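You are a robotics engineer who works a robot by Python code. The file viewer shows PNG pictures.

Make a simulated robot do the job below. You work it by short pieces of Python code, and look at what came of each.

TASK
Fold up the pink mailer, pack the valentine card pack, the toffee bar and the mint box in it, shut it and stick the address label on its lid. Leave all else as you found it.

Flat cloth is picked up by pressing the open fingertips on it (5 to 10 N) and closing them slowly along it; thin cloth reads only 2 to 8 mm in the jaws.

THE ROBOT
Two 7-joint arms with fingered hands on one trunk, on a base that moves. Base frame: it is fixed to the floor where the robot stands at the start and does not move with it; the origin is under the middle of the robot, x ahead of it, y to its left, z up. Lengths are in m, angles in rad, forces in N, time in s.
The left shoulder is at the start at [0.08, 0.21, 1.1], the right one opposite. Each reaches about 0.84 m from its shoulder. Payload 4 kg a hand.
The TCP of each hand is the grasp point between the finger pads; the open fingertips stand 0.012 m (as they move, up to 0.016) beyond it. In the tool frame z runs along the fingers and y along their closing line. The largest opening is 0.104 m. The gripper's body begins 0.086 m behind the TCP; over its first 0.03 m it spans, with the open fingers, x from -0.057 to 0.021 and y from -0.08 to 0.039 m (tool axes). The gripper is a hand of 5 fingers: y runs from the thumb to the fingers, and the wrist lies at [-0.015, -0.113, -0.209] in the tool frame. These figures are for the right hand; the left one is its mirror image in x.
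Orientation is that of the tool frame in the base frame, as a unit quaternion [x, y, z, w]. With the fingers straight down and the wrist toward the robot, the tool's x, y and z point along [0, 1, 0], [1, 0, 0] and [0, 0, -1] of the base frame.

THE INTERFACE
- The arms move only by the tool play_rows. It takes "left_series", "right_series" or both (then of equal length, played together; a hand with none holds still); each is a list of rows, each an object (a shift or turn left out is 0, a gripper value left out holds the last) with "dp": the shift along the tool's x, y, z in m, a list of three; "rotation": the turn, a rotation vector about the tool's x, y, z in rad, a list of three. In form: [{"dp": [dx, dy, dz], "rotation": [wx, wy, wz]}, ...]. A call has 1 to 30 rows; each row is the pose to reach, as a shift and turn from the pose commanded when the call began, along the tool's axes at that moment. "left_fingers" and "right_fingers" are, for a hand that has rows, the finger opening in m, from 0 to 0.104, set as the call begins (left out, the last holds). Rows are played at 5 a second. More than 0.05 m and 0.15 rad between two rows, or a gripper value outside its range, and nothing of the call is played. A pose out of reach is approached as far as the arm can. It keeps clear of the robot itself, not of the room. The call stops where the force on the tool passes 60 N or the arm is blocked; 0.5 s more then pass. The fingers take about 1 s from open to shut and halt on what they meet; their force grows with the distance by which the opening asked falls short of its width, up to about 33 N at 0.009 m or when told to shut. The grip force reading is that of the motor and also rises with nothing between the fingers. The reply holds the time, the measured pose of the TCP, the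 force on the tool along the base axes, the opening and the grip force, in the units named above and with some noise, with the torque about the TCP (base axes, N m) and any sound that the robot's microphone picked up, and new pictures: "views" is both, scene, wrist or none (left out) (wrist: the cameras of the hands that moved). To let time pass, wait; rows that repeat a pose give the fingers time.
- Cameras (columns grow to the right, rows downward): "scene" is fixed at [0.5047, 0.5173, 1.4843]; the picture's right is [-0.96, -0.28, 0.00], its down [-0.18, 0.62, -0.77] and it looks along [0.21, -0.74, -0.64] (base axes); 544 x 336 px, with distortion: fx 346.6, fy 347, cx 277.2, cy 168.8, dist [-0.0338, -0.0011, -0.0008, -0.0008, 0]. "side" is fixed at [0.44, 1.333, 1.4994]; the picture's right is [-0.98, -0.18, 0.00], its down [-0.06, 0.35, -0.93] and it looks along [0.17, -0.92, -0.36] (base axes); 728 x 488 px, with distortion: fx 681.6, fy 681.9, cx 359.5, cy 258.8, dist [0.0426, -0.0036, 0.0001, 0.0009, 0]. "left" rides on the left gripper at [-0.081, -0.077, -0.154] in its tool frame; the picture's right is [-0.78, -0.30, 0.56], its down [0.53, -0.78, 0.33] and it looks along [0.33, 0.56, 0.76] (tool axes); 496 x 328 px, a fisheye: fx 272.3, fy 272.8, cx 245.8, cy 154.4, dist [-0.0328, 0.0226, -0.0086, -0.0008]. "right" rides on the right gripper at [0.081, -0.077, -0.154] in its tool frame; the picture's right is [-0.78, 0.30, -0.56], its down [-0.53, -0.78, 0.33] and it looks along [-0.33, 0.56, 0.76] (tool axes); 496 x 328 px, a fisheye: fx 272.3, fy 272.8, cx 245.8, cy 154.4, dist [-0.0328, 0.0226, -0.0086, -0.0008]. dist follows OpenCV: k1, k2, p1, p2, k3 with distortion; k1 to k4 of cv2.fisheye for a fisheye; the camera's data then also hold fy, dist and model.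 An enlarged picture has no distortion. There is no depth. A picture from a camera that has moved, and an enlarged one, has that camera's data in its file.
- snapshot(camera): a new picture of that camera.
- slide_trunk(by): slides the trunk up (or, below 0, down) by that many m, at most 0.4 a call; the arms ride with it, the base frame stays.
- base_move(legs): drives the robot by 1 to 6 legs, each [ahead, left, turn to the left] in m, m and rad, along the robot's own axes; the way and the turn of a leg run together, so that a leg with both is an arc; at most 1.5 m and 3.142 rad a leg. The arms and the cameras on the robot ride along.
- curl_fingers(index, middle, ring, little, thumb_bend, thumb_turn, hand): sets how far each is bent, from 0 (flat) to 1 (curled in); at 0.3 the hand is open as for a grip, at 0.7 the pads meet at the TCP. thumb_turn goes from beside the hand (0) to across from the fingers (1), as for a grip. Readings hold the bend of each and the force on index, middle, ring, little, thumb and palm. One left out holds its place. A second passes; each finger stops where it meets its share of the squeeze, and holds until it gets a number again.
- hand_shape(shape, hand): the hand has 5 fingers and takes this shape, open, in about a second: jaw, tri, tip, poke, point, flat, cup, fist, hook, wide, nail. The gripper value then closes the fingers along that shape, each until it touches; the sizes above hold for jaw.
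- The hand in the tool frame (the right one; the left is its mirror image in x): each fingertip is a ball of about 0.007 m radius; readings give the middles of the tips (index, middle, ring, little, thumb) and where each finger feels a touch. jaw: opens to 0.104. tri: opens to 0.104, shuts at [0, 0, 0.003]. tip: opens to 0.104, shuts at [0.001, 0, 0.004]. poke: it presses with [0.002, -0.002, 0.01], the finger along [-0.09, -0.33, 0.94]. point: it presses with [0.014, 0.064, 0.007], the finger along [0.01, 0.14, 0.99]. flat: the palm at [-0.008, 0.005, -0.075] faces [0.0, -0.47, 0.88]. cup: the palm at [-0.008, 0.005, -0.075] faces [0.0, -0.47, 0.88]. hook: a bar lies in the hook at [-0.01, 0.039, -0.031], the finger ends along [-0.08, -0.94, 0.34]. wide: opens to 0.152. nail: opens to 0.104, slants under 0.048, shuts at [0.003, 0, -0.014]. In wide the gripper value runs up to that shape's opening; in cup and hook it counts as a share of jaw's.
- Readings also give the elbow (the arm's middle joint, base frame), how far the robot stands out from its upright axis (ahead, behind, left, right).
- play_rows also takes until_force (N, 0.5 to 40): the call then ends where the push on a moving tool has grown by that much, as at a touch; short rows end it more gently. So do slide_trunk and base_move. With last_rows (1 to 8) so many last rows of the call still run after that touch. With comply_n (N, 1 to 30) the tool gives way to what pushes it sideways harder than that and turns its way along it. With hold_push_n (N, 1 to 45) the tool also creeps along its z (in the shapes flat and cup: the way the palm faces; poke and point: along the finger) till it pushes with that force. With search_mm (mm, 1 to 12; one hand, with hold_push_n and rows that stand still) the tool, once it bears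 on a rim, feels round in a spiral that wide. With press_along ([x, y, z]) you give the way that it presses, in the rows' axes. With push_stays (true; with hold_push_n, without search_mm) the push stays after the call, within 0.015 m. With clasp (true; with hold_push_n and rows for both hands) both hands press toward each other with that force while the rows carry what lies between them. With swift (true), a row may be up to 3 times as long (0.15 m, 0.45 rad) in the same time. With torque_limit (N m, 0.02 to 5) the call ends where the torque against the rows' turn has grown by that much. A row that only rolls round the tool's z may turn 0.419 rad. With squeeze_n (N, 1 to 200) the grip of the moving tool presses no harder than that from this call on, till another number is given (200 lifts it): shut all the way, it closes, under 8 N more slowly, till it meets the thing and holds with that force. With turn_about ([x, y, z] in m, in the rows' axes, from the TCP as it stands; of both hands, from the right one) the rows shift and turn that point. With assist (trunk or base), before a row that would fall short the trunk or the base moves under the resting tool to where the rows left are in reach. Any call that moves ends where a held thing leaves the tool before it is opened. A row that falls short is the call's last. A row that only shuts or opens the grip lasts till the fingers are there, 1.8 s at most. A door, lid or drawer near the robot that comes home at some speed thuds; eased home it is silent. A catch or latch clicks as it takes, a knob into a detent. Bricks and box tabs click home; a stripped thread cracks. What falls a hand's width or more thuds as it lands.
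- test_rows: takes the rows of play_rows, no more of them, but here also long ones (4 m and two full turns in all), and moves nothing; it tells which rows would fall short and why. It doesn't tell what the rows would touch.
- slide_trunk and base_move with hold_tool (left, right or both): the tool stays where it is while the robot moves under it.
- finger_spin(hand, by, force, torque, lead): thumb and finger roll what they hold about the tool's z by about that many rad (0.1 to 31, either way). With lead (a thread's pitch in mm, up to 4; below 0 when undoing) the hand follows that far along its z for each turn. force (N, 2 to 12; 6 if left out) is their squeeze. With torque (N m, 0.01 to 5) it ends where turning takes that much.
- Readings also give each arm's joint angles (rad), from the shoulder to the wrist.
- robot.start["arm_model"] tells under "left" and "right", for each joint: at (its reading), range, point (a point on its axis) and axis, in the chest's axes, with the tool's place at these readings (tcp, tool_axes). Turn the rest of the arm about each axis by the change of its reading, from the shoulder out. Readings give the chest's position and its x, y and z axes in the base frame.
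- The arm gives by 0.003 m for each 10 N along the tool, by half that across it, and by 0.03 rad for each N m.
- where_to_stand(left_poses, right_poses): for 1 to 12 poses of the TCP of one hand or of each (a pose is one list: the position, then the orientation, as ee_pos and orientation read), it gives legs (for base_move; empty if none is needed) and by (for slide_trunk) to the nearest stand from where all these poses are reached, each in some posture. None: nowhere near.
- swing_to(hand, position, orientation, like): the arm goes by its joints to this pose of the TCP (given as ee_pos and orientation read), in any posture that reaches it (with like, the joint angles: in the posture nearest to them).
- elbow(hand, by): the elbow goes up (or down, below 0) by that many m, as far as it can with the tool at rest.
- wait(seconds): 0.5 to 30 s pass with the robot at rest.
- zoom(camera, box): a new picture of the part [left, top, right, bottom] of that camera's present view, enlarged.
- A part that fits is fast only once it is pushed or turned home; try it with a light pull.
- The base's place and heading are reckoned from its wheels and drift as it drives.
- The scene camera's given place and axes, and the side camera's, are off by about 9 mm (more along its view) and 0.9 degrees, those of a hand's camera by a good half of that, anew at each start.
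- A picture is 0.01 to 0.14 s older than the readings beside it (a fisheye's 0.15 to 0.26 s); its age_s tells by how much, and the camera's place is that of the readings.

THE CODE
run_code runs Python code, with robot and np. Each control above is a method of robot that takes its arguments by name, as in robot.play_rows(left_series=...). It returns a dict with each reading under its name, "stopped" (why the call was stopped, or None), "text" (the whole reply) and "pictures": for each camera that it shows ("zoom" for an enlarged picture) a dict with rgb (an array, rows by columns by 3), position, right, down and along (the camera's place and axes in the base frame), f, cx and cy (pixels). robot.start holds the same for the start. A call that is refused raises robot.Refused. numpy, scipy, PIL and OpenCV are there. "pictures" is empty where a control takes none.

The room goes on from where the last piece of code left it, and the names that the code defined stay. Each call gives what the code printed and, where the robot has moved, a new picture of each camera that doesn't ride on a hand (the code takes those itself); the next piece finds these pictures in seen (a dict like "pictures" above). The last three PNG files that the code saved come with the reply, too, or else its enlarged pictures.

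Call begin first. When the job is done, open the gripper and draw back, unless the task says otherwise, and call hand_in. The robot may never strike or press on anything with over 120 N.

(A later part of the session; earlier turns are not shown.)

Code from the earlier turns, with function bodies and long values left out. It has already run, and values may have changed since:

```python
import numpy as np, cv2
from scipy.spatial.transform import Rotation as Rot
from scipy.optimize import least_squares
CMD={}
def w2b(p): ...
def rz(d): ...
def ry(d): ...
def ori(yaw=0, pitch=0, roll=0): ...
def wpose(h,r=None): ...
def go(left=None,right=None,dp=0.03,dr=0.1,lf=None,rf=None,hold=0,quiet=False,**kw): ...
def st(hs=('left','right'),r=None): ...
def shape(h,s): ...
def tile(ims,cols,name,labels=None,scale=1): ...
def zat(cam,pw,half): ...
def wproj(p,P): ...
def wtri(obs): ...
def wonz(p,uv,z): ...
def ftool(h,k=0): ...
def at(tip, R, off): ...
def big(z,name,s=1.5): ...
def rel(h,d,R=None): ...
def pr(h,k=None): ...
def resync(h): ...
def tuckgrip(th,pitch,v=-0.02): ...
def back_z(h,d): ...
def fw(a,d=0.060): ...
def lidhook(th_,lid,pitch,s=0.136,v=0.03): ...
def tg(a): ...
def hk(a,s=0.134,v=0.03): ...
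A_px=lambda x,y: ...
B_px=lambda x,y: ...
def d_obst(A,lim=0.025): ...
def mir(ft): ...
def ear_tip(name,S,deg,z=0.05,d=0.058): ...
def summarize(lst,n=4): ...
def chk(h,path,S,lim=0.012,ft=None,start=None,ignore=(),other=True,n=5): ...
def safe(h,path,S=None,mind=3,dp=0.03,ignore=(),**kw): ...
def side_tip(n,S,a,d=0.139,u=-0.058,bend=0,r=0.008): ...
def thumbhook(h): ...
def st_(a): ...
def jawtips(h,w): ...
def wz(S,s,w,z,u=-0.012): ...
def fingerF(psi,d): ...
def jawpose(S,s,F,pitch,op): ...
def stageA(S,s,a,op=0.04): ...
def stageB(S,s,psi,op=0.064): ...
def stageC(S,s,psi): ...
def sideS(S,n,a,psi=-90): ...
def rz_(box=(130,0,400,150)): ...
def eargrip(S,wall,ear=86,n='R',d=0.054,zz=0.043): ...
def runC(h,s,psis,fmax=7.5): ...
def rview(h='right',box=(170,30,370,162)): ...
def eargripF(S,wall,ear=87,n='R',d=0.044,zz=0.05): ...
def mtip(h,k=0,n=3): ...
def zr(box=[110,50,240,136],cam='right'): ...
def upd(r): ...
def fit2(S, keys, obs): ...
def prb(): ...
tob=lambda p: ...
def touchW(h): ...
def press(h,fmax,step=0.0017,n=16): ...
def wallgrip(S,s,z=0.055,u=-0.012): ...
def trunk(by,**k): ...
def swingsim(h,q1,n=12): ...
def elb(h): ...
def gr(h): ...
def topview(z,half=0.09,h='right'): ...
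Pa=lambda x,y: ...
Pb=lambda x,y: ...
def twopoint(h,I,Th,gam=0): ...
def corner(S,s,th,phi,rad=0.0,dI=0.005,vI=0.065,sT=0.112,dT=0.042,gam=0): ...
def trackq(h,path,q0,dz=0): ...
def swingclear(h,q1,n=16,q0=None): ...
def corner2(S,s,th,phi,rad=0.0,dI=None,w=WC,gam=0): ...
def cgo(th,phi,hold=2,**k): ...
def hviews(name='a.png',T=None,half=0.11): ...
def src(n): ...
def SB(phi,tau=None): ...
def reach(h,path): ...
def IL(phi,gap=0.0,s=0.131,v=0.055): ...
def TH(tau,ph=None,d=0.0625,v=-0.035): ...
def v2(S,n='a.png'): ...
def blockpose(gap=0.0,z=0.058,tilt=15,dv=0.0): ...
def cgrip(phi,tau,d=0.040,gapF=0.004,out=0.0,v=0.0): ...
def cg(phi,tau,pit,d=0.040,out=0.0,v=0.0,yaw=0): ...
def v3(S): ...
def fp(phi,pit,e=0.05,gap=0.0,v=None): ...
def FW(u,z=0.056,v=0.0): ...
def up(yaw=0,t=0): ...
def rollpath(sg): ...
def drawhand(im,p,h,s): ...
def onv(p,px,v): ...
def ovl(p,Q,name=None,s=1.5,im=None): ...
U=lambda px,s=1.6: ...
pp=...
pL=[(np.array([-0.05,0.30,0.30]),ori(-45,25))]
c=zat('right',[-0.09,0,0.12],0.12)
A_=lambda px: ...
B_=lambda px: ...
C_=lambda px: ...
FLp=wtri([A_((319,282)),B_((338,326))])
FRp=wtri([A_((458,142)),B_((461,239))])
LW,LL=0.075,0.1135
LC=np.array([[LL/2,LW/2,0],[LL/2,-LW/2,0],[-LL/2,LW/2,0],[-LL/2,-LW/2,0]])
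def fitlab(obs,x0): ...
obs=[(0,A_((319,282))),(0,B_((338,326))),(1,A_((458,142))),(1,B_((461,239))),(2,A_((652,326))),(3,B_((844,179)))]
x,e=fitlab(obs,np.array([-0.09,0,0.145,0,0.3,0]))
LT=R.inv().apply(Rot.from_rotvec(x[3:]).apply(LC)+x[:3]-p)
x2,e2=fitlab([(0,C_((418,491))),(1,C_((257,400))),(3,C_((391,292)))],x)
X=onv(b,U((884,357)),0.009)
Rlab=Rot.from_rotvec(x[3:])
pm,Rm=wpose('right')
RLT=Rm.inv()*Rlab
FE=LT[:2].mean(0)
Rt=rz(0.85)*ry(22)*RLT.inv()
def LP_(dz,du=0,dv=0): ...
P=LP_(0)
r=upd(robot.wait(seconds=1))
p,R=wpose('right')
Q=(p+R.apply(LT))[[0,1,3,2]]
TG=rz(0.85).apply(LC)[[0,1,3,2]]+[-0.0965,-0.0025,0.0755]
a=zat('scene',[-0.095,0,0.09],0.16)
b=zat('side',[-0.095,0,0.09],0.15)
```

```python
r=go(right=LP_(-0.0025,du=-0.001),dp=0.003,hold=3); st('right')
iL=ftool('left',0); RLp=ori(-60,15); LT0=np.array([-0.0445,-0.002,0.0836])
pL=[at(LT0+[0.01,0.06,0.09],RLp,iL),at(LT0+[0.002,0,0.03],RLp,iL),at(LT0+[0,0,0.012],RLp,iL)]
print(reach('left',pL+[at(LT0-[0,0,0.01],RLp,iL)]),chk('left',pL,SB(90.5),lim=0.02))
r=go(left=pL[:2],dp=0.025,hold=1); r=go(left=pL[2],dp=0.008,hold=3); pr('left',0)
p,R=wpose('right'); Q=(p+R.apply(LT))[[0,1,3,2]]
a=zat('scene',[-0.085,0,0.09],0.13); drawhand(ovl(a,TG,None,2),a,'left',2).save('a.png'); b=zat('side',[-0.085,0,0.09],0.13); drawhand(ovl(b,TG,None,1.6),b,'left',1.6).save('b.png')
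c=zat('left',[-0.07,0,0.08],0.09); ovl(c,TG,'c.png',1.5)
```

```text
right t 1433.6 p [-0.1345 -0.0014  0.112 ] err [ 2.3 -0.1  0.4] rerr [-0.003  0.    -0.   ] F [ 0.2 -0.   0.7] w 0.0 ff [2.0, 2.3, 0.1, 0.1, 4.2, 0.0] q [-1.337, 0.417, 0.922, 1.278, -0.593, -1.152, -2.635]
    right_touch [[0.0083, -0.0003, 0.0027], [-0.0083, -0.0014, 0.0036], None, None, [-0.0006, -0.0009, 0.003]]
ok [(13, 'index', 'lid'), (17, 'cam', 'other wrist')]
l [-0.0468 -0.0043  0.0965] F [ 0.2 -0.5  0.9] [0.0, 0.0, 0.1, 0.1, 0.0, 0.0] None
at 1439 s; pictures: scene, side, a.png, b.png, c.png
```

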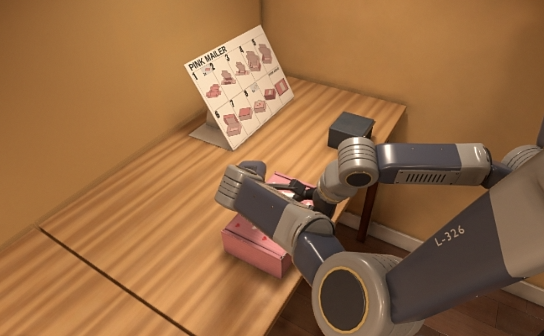

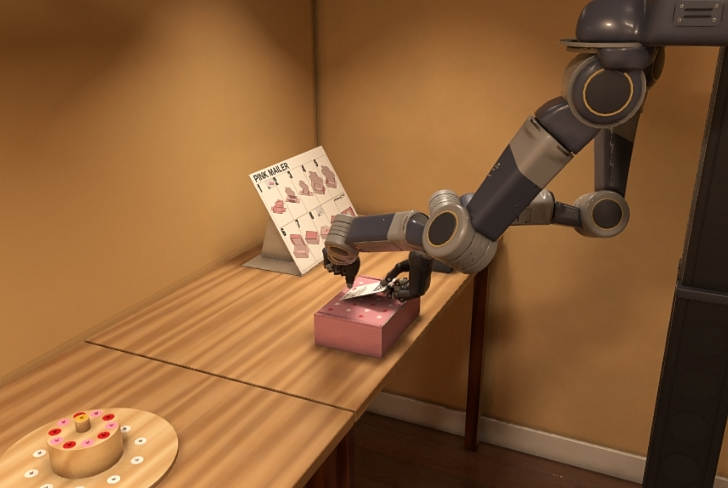

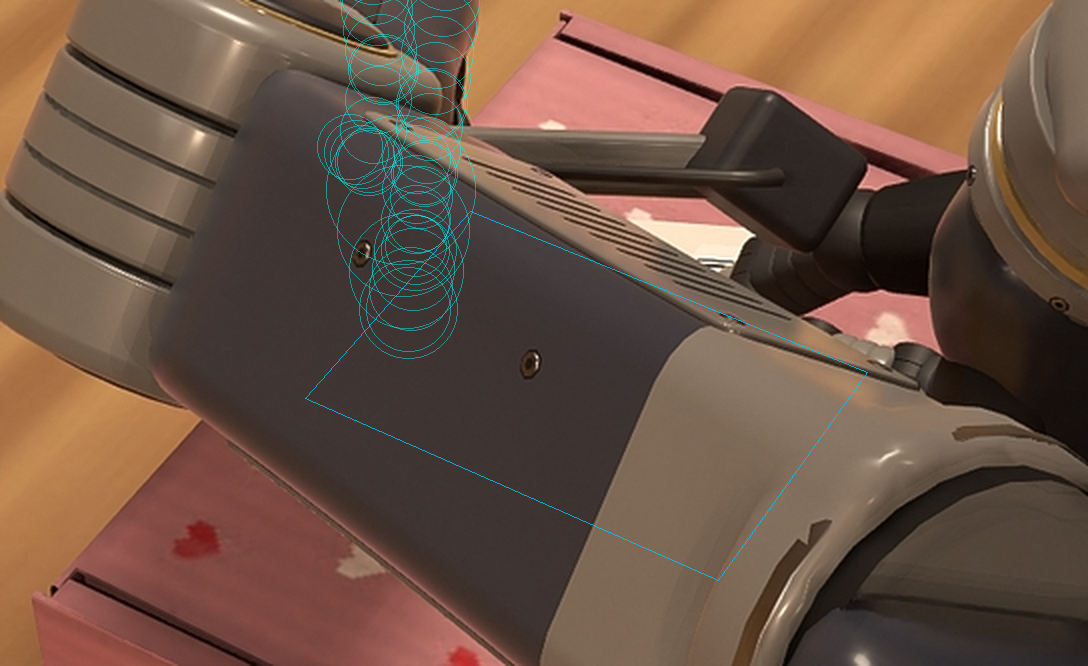

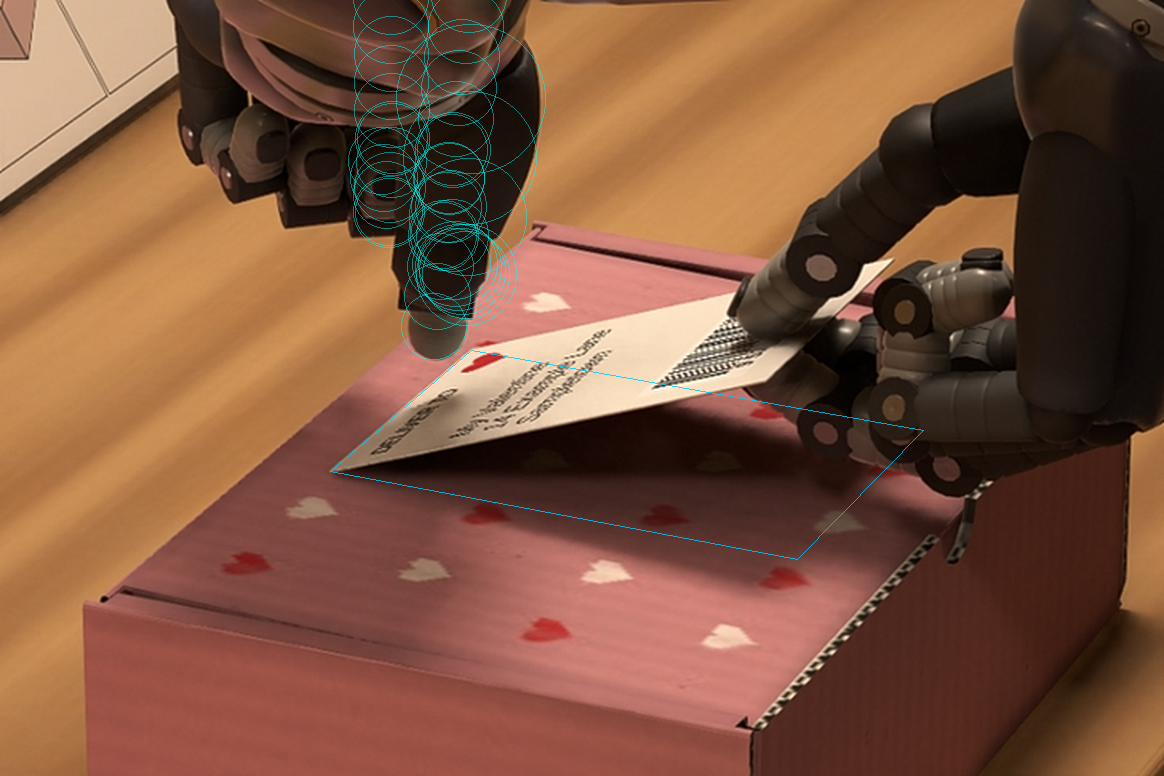

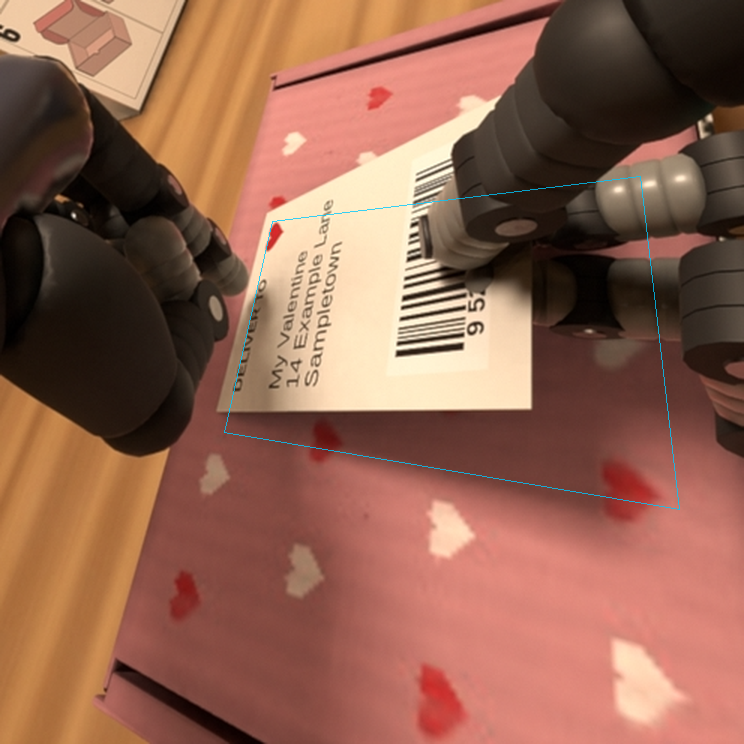

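```python
for dz in (0.006,0.004,0.0025,0.001,-0.0005,-0.002,-0.0035):
    r=go(left=at(LT0+[0.001,0,dz],RLp,iL),dp=0.003,hold=2); pr('left',0); print('   r',r['right_finger forces'])
    if r['left_finger forces'][0]>1.5: break
b=zat('side',[-0.085,0,0.09],0.13); ovl(b,TG,'b.png',1.6)
c=zat('left',[-0.07,0,0.08],0.09); ovl(c,TG,'c.png',1.5)
```

```text
l [-0.044  -0.0046  0.0897] F [ 0.1  0.1 -0.1] [0.0, 0.0, 0.0, 0.1, 0.0, 0.1] None
   r [2.0, 2.4, 0.0, 0.0, 4.2, 0.0]
l [-0.0423 -0.0044  0.0873] F [ 0.3  0.1 -0.6] [0.1, 0.0, 0.0, 0.1, 0.0, 0.1] None
   r [2.0, 2.3, 0.1, 0.0, 4.1, 0.0]
l [-0.0444 -0.0049  0.0855] F [ 0.8  0.5 -0.5] [0.1, 0.0, 0.0, 0.1, 0.0, 0.1] None
   r [1.9, 2.3, 0.1, 0.0, 4.1, 0.0]
l [-0.0449 -0.004   0.084 ] F [-0.7  0.3  0.7] [0.3, 0.0, 0.0, 0.0, 0.0, 0.1] None
   r [2.0, 2.3, 0.0, 0.0, 4.1, 0.0]
l [-0.0442 -0.0041  0.0851] F [0.4 0.6 2. ] [1.7, 0.0, 0.1, 0.0, 0.0, 0.0] [-0.0046, 0.0021, 0.0101]
   r [2.0, 2.4, 0.1, 0.1, 4.2, 0.1]
at 1443 s; pictures: scene, side, b.png, c.png
```

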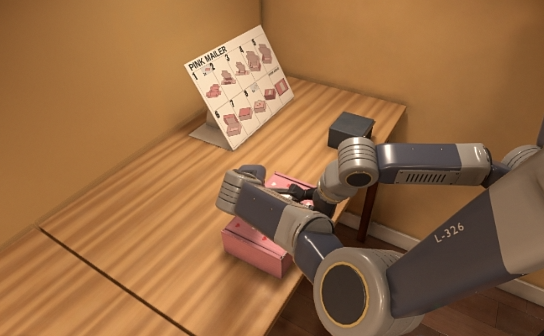

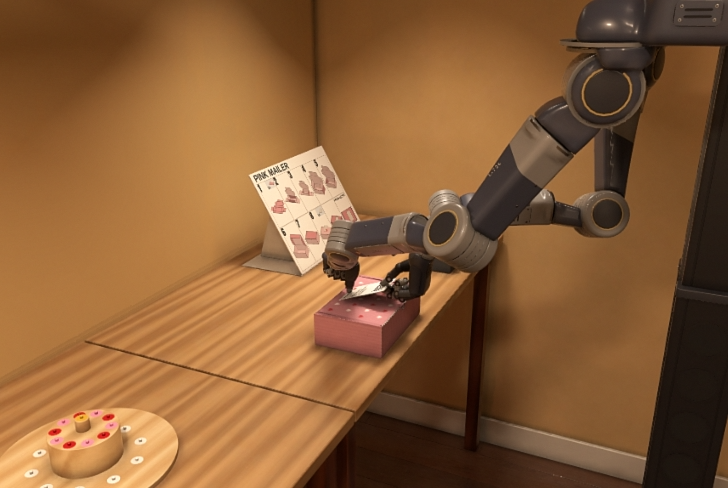

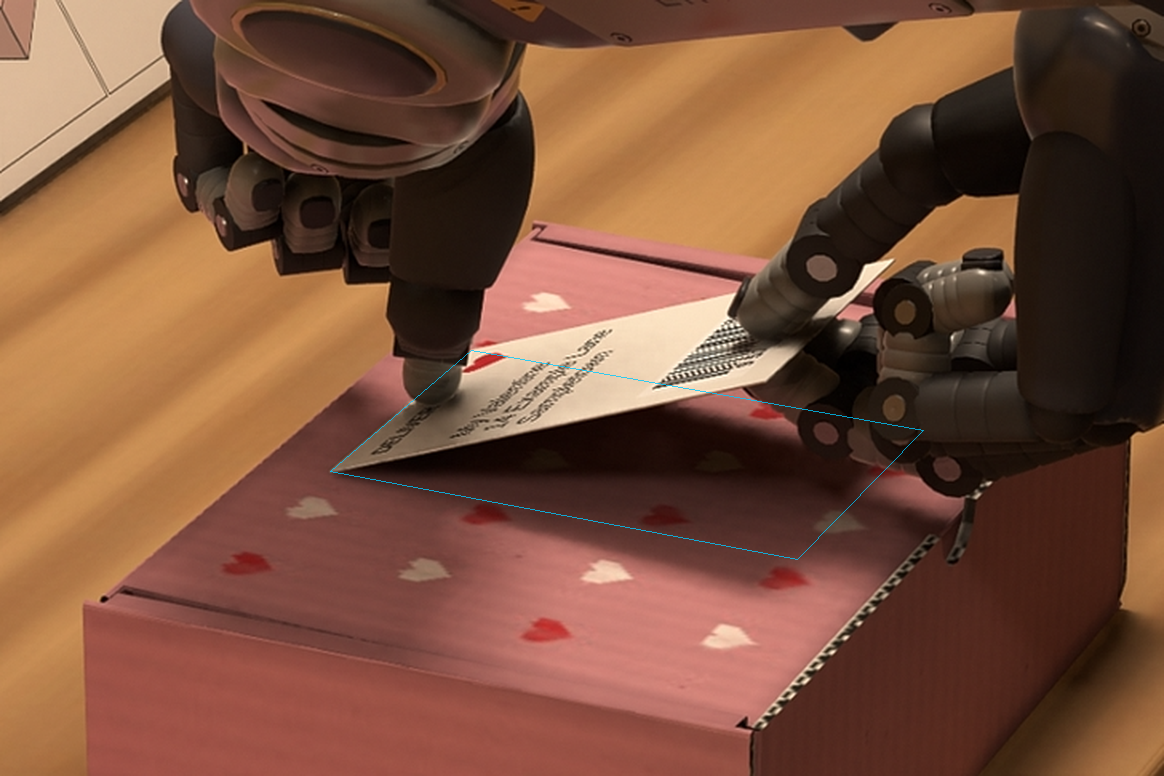

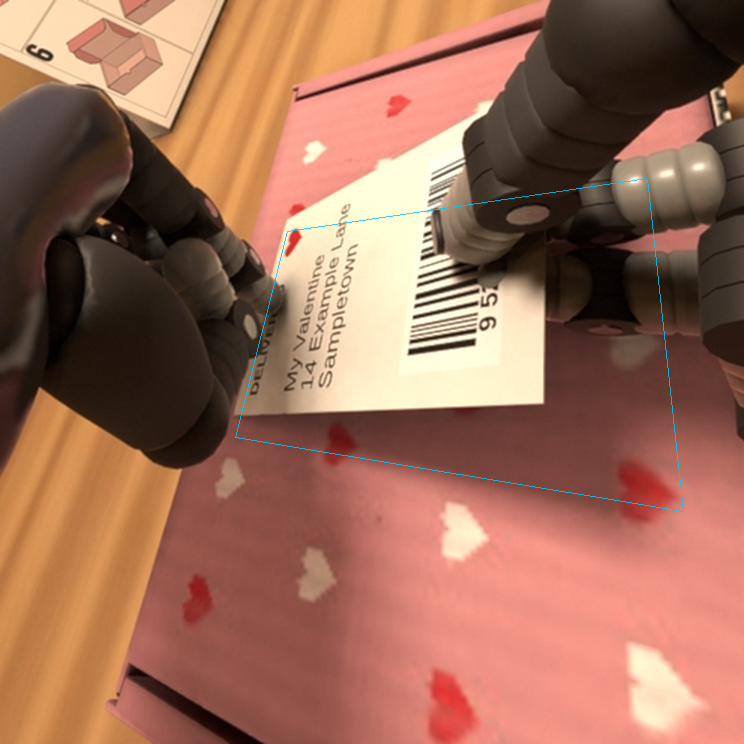

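```python
r=go(right=rel('right',[0,0,0.002]),rf=0.008,dp=0.001,hold=5); pr('right'); pr('left',0)
for k in range(4):
    r=go(right=rel('right',[-0.007,0,0.0]),left=rel('left',[0,0,-0.0006]),dp=0.0035,hold=1); pr('right'); pr('left',0); print(r.get('heard'))
b=zat('side',[-0.095,0,0.09],0.14); ovl(b,TG,'b.png',1.6)
c=zat('left',[-0.08,0,0.08],0.10); ovl(c,TG,'c.png',1.5)
```

```text
r [-0.1348 -0.0024  0.1141] F [ 0.7  0.9 -0.2] [0.2, 0.1, 0.1, 0.0, 0.0, 0.0] None
l [-0.043  -0.0057  0.0838] F [ 1.1 -0.1  2.1] [1.8, 0.0, 0.0, 0.0, 0.1, 0.1] [-0.0043, 0.0022, 0.0099]
r [-0.141  -0.0025  0.1152] F [-0.2  0.5 -1.1] [0.0, 0.0, 0.0, 0.0, 0.1, 0.0] None
l [-0.0432 -0.0049  0.0832] F [0.6 0.1 2.6] [1.8, 0.0, 0.0, 0.0, 0.0, 0.1] [-0.0038, 0.002, 0.0094]
None
r [-0.149  -0.0042  0.1137] F [0.5 0.1 0.3] [0.1, 0.2, 0.0, 0.0, 0.0, 0.1] None
l [-0.0431 -0.005   0.0833] F [ 0.8 -0.3  1.9] [2.3, 0.0, 0.0, 0.0, 0.0, 0.1] [-0.0049, 0.0035, 0.0115]
None
r [-0.1576 -0.0029  0.1144] F [-0.1 -0.3  0.5] [0.0, 0.1, 0.0, 0.1, 0.1, 0.0] None
l [-0.0459 -0.0035  0.0827] F [ 0.7 -0.1  0. ] [0.0, 0.0, 0.1, 0.0, 0.0, 0.1] None
None
r [-0.1621 -0.0032  0.1141] F [-0.8 -0.   0.5] [0.0, 0.0, 0.1, 0.1, 0.1, 0.0] None
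l [-0.0465 -0.0033  0.082 ] F [-0.4  0.3 -0.3] [0.1, 0.1, 0.0, 0.1, 0.1, 0.1] None
None
at 1449 s; pictures: scene, side, b.png, c.png
```

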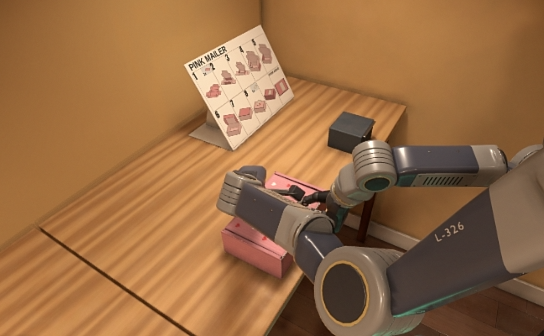

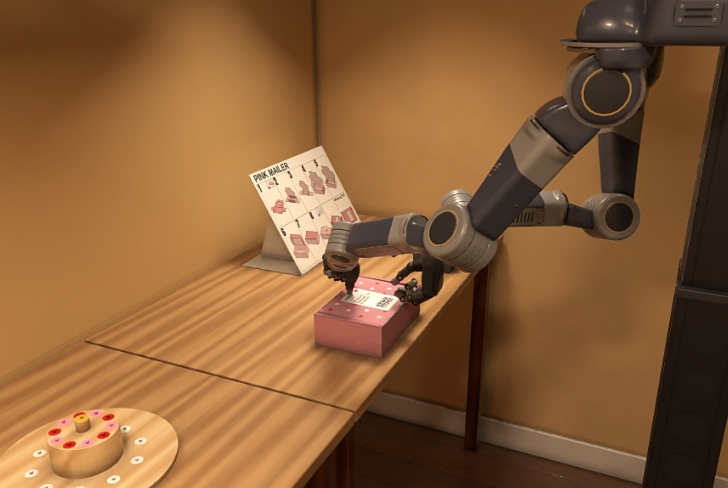

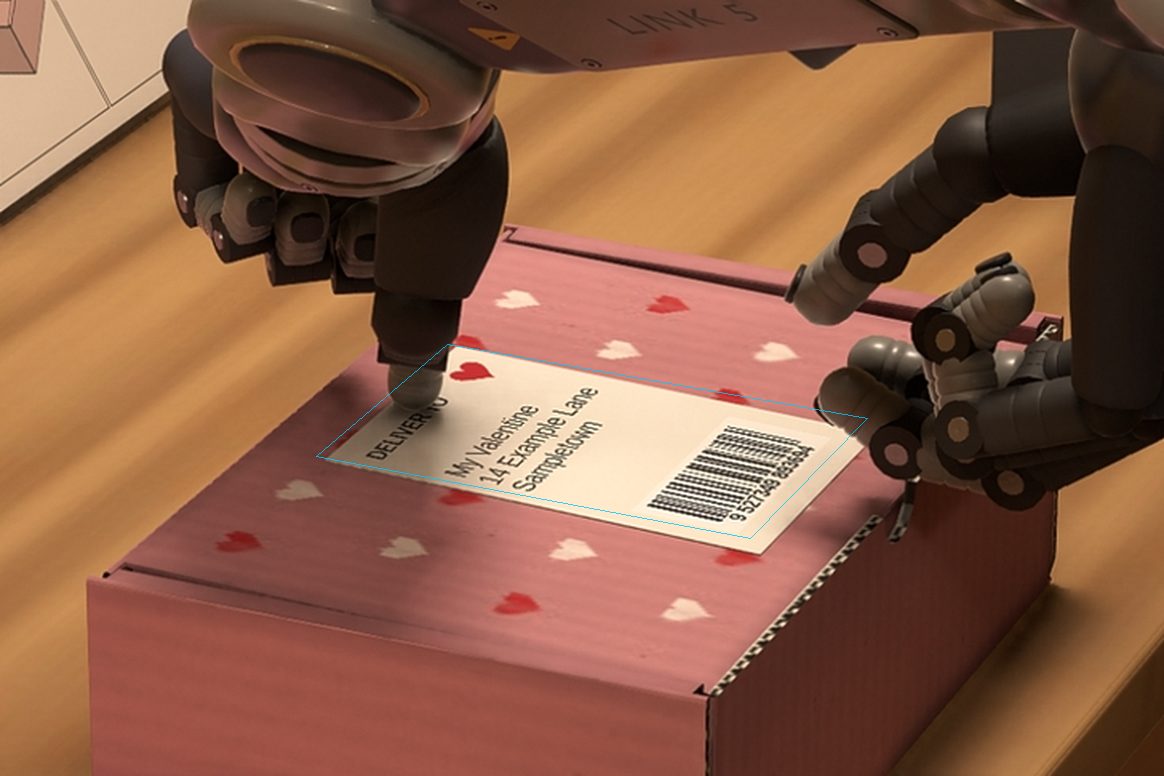

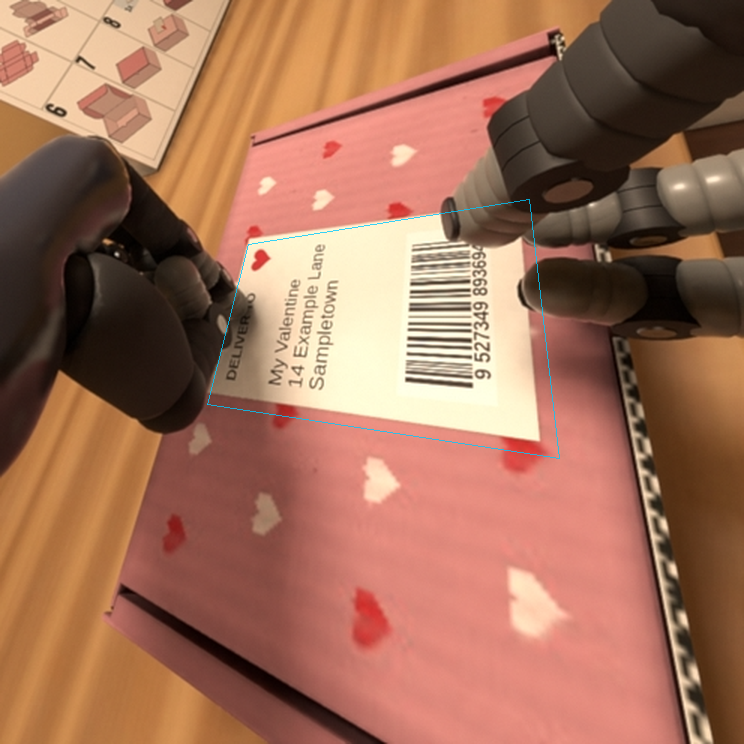

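```python
pp=[rel('right',[-0.04,0,0.03]),(np.array([-0.22,-0.12,0.20]),up(0,22))]
pL=[rel('left',[0,0,0.04]),(CMD['left'][0]+[0,0.10,0.12],CMD['left'][1]),(np.array([-0.05,0.30,0.28]),ori(-45,25))]
print(reach('right',pp),reach('left',pL))
r=go(right=pp,dp=0.015,hold=1); r=go(left=pL,dp=0.025,hold=2); r=upd(robot.wait(seconds=0.5))
a=zat('scene',[-0.097,0,0.07],0.17); b=zat('side',[-0.097,0,0.07],0.17); c=zat('right',[-0.097,0,0.075],0.15)
import cv2
def rect(p,zf=lambda u:0.0745+0.012*(u+0.022),s=3000):
    us=np.arange(-0.005,-0.19,-1/s); vs=np.arange(0.13,-0.135,-1/s); UU,VV=np.meshgrid(us,vs,indexing='ij')
    uv=wproj(p,np.c_[UU.ravel(),VV.ravel(),zf(UU.ravel())]).astype(np.float32)
    return cv2.remap(p['rgb'],uv[:,0].reshape(UU.shape),uv[:,1].reshape(UU.shape),cv2.INTER_CUBIC)
tile([rect(a),rect(b),rect(c)],2,'a.png'); big(b,'b.png',1.6)
```

```text
ok ok
at 1457 s; pictures: scene, side, a.png, b.png
```

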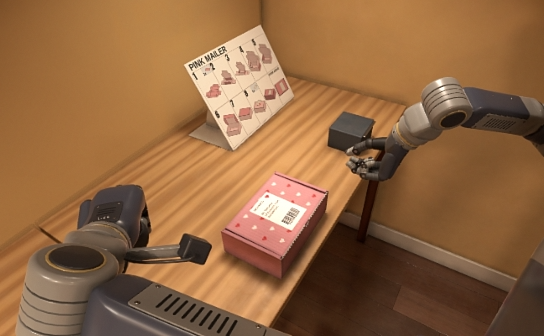

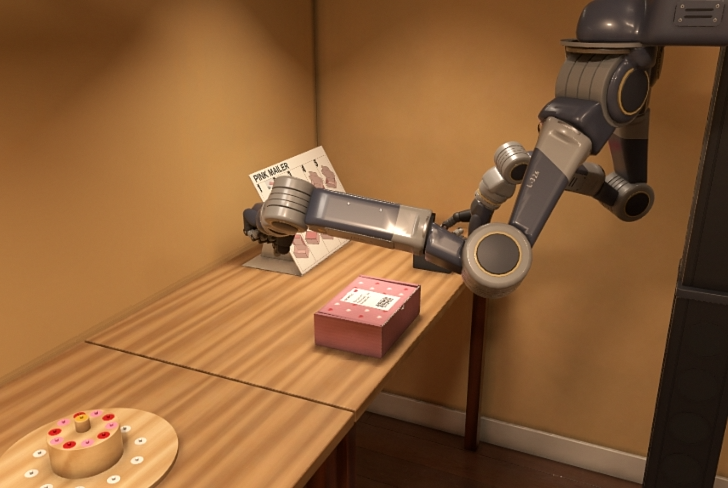

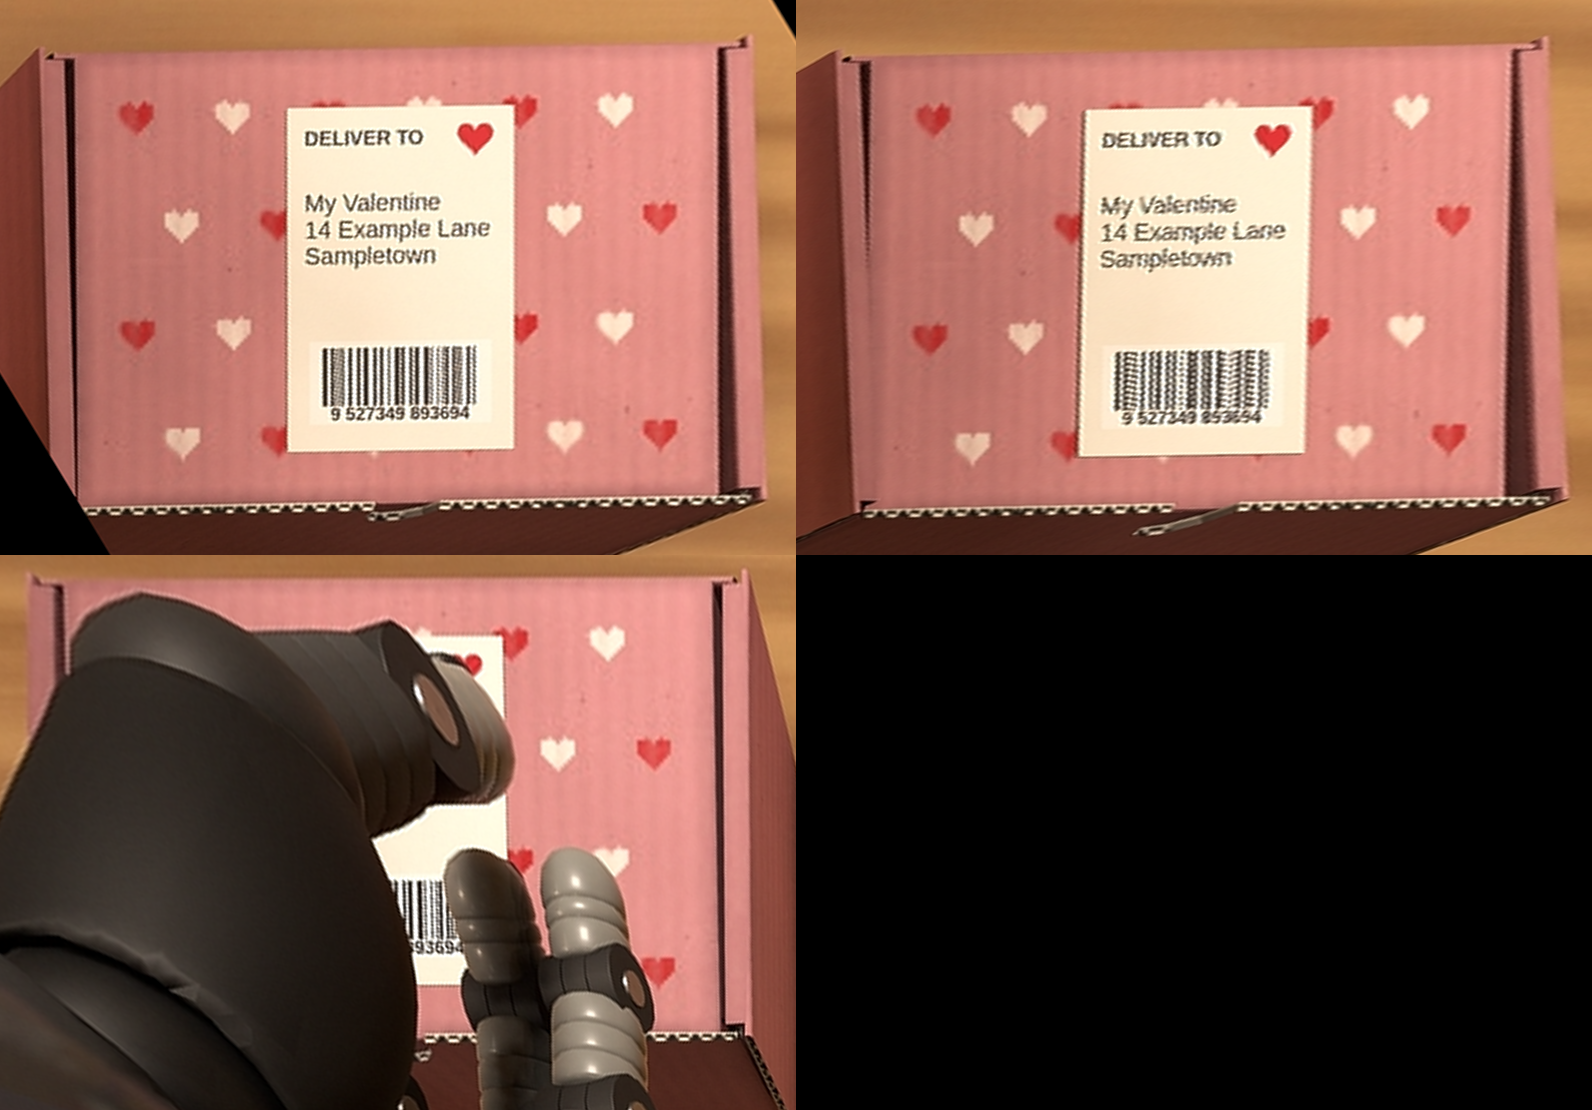

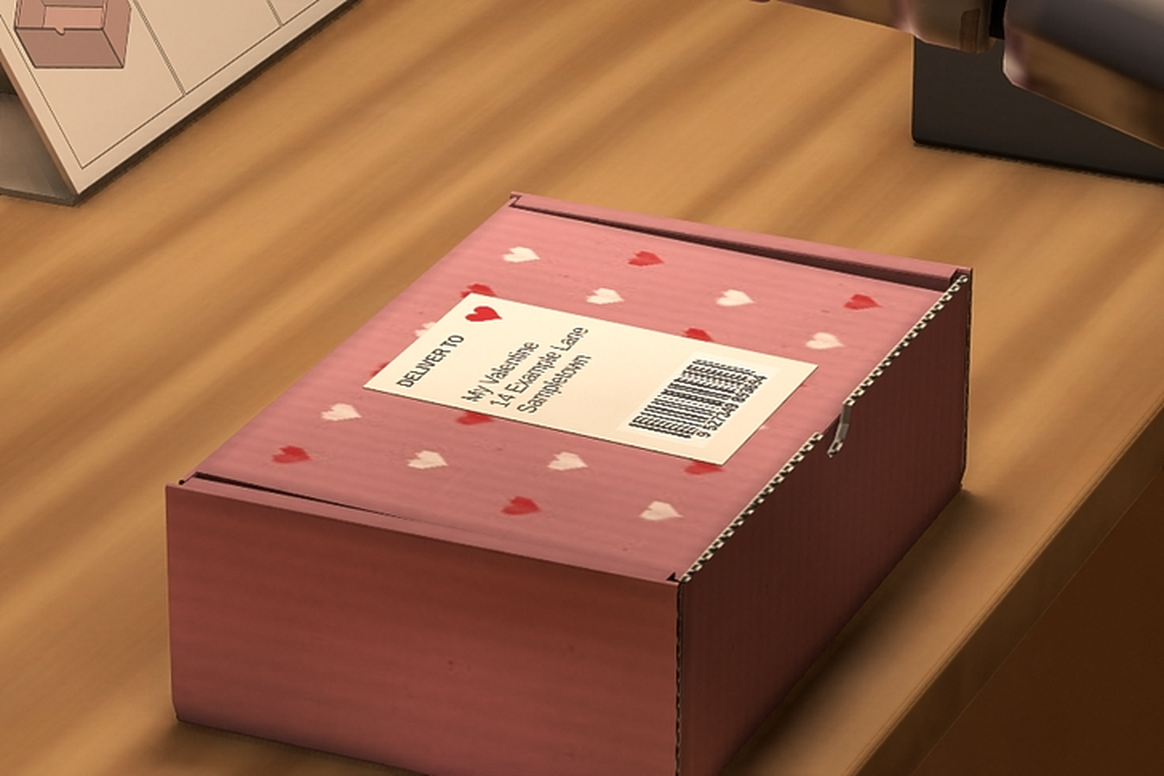

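```python
pp=[(np.array([-0.18,-0.30,0.26]),up(0,15))]; print(reach('right',pp)); r=go(right=pp,dp=0.03,rf=0.05,hold=1,squeeze_n=200)
RLp=ori(-50,18); iL=ftool('left',0); LCEN=np.array([-0.0975,-0.003,0.0])
def LPt(du,dv,h): return at(LCEN+rz(0.7).apply([du,dv,0])+[0,0,0.0815+0.012*(du-0.05)+h],RLp,iL)
pts=[(0,0),(0.045,0),(0.045,0.027),(0,0.027),(-0.045,0.027),(-0.045,0),(-0.045,-0.027),(0,-0.027),(0.045,-0.027)]
print(reach('left',[LPt(0,0.08,0.08)]+[LPt(*q,0) for q in pts]))
r=go(left=[LPt(0,0.08,0.08),LPt(0,0,0.02)],dp=0.025,hold=1)
def dab(du,dv,f=9,n=14):
    go(left=[LPt(du,dv,0.012),LPt(du,dv,0.002)],dp=0.01,hold=1)
    r=go(left=CMD['left'],hold=n,hold_push_n=f,press_along=[float(x) for x in RLp.inv().apply([0,0,-1.])]); print((du,dv),r.get('heard'),end=' '); pr('left',0)
    resync('left'); go(left=LPt(du,dv,0.012),dp=0.008)
dab(0,0)
b=zat('side',[-0.097,0,0.07],0.17); ovl(b,TG,'b.png',1.6)
```

```text
ok
ok
(0, 0) None l [-0.0976 -0.0043  0.0803] F [-3.1  1.6 10.6] [11.0, 0.0, 0.0, 0.0, 0.0, 0.0] [-0.005, 0.0031, 0.0106]
at 1469 s; pictures: scene, side, b.png
```

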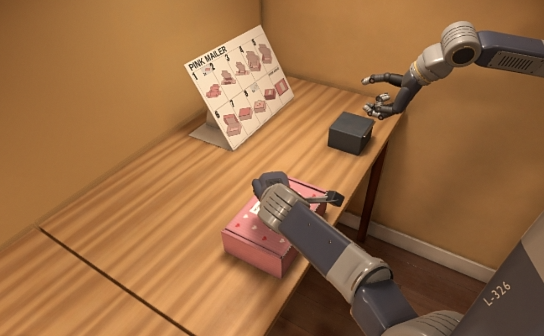

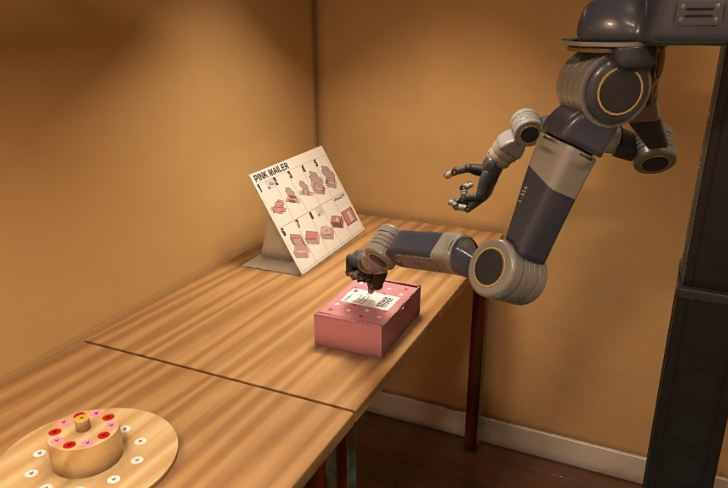

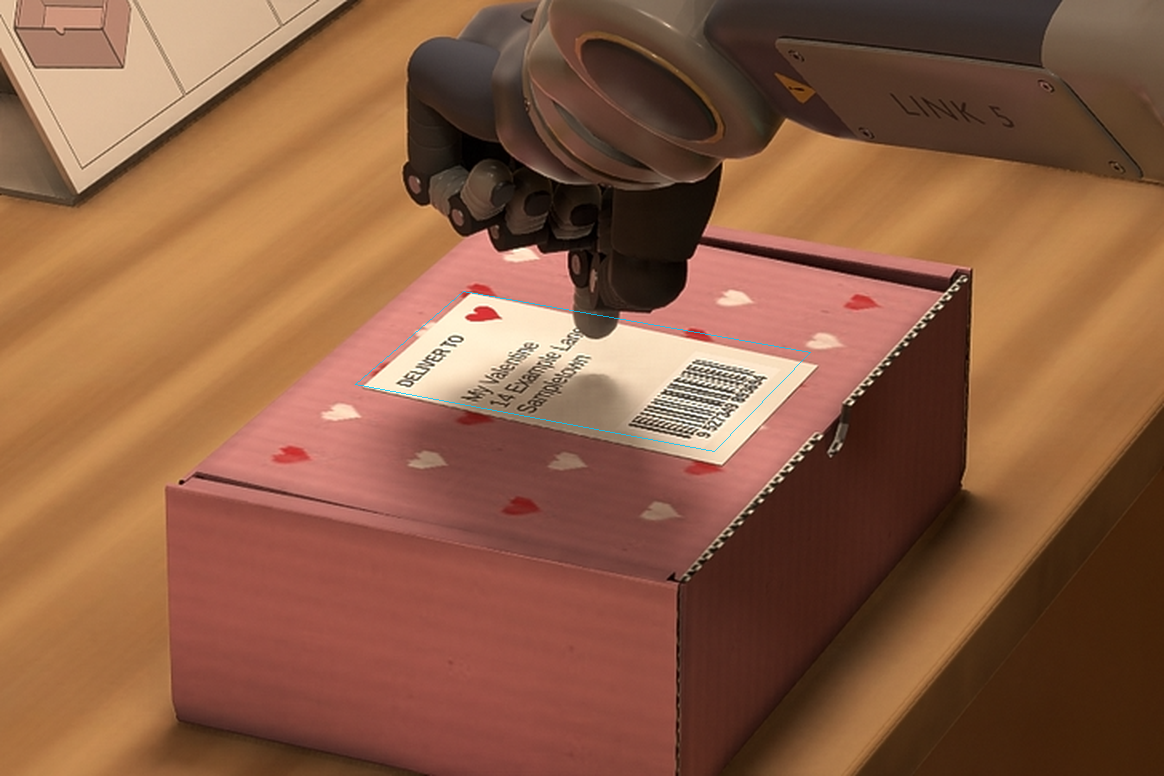

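```python
for q in pts[1:]+[(0.022,0),(-0.022,0)]:
    dab(*q,f=8,n=12)
b=zat('side',[-0.097,0,0.07],0.17); ovl(b,TG,'b.png',1.6)
```

```text
(0.045, 0) None l [-0.0516 -0.0028  0.0803] F [ 0.3 -0.7  8.3] [7.4, 0.0, 0.0, 0.0, 0.1, 0.0] [-0.0046, 0.0035, 0.0101]
(0.045, 0.027) None l [-0.0522  0.0248  0.0803] F [-2.5  0.3  7.1] [6.9, 0.0, 0.1, 0.1, 0.0, 0.1] [-0.0041, 0.0031, 0.0106]
(0, 0.027) None l [-0.0988  0.0221  0.0805] F [-3.4  2.2  8.2] [8.3, 0.0, 0.0, 0.0, 0.0, 0.1] [-0.0058, 0.0055, 0.0117]
(-0.045, 0.027) None l [-0.1398  0.0211  0.0769] F [ 0.7 -0.1  7. ] [7.4, 0.1, 0.0, 0.0, 0.0, 0.0] [-0.0032, 0.0062, 0.0116]
(-0.045, 0) None l [-0.1424 -0.0037  0.0775] F [-2.3  0.1  6.9] [7.8, 0.0, 0.1, 0.1, 0.0, 0.1] [-0.006, 0.0038, 0.011]
(-0.045, -0.027) None l [-0.1443 -0.0306  0.0792] F [ 1.8 -3.   8.2] [8.2, 0.0, 0.1, 0.0, 0.0, 0.0] [-0.0063, -0.0005, 0.0105]
(0, -0.027) None l [-0.0977 -0.0291  0.0811] F [-1.   0.8  8.9] [9.2, 0.0, 0.1, 0.0, 0.1, 0.1] [-0.0053, 0.0037, 0.0103]
(0.045, -0.027) None l [-0.0502 -0.0309  0.0807] F [-1.3  0.2  8.3] [8.0, 0.0, 0.1, 0.0, 0.0, 0.0] [-0.0053, 0.0038, 0.0108]
(0.022, 0) None l [-0.074  -0.0033  0.0802] F [-1.7  0.3  8.7] [8.4, 0.1, 0.1, 0.0, 0.1, 0.1] [-0.0045, 0.0042, 0.0107]
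(-0.022, 0) None l [-0.116  -0.0081  0.0797] F [-1.6 -0.4  5.6] [6.3, 0.0, 0.0, 0.0, 0.1, 0.0] [-0.0038, 0.0071, 0.0121]
at 1524 s; pictures: scene, side, b.png
```

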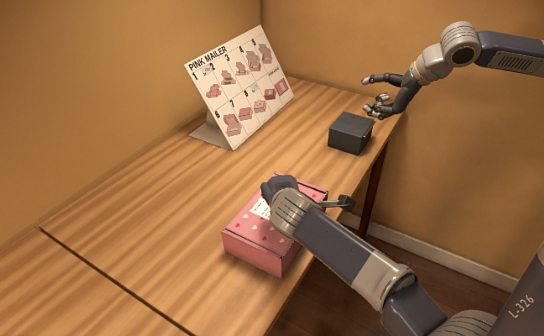

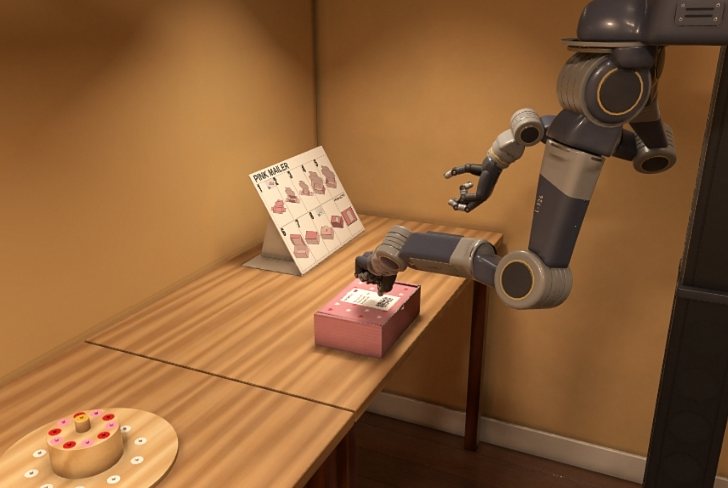

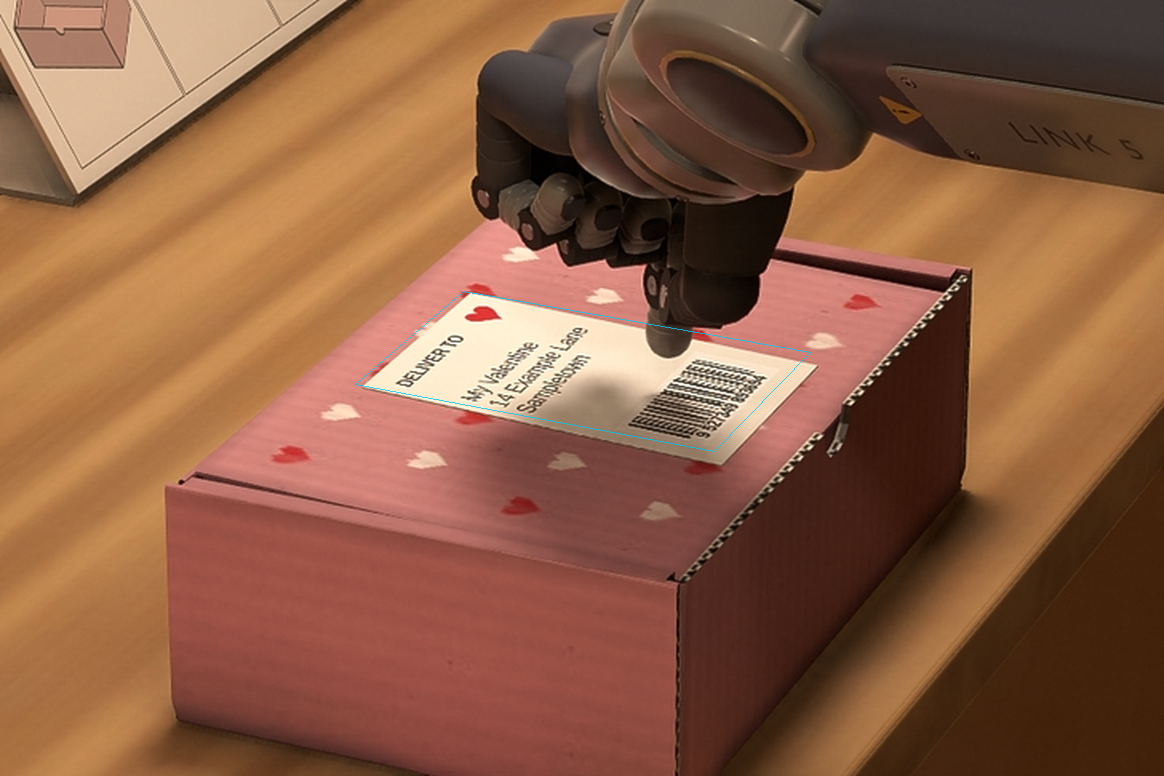

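```python
a0=zat('side',[-0.097,0,0.07],0.17)
go(left=[LPt(0,0,0.012),LPt(0,0,0.002)],dp=0.01,hold=1)
pa=[float(x) for x in RLp.inv().apply([0,0,-1.])]
r=go(left=CMD['left'],hold=12,hold_push_n=2.5,press_along=pa); pr('left',0); resync('left')
for k in range(4):
    r=go(left=rel('left',[0.002,0,0]),dp=0.001,hold=2); pr('left',0)
go(left=rel('left',[0,0,0.02]),dp=0.005); 
r=go(left=[(CMD['left'][0]+[0,0.10,0.10],CMD['left'][1]),(np.array([-0.08,0.30,0.28]),ori(-45,25))],dp=0.025,hold=2); r=upd(robot.wait(seconds=0.5))
a1=zat('scene',[-0.097,0,0.07],0.17); b1=zat('side',[-0.097,0,0.07],0.17)
tile([rect(a),rect(a1)],2,'a.png'); ovl(b1,TG,'b.png',1.6)
```

```text
l [-0.0991 -0.0021  0.081 ] F [0.6 0.8 1.8] [2.1, 0.1, 0.0, 0.0, 0.0, 0.0] [-0.0044, 0.0025, 0.0094]
l [-0.0953 -0.0056  0.0803] F [-1.7  0.1  3.9] [4.0, 0.1, 0.0, 0.1, 0.1, 0.0] [-0.0056, 0.0037, 0.011]
l [-0.0937 -0.0038  0.0802] F [-2.  -0.   3.2] [3.6, 0.0, 0.0, 0.0, 0.0, 0.0] [-0.0042, 0.0041, 0.0109]
l [-0.0906 -0.0033  0.079 ] F [0.  0.  3.1] [3.6, 0.0, 0.0, 0.0, 0.0, 0.0] [-0.0049, 0.0032, 0.0108]
l [-0.0975  0.0015  0.0811] F [ 0.9 -1.1  2.8] [3.1, 0.0, 0.1, 0.0, 0.0, 0.0] [-0.0072, -0.0077, 0.0081]
at 1538 s; pictures: scene, side, a.png, b.png
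```

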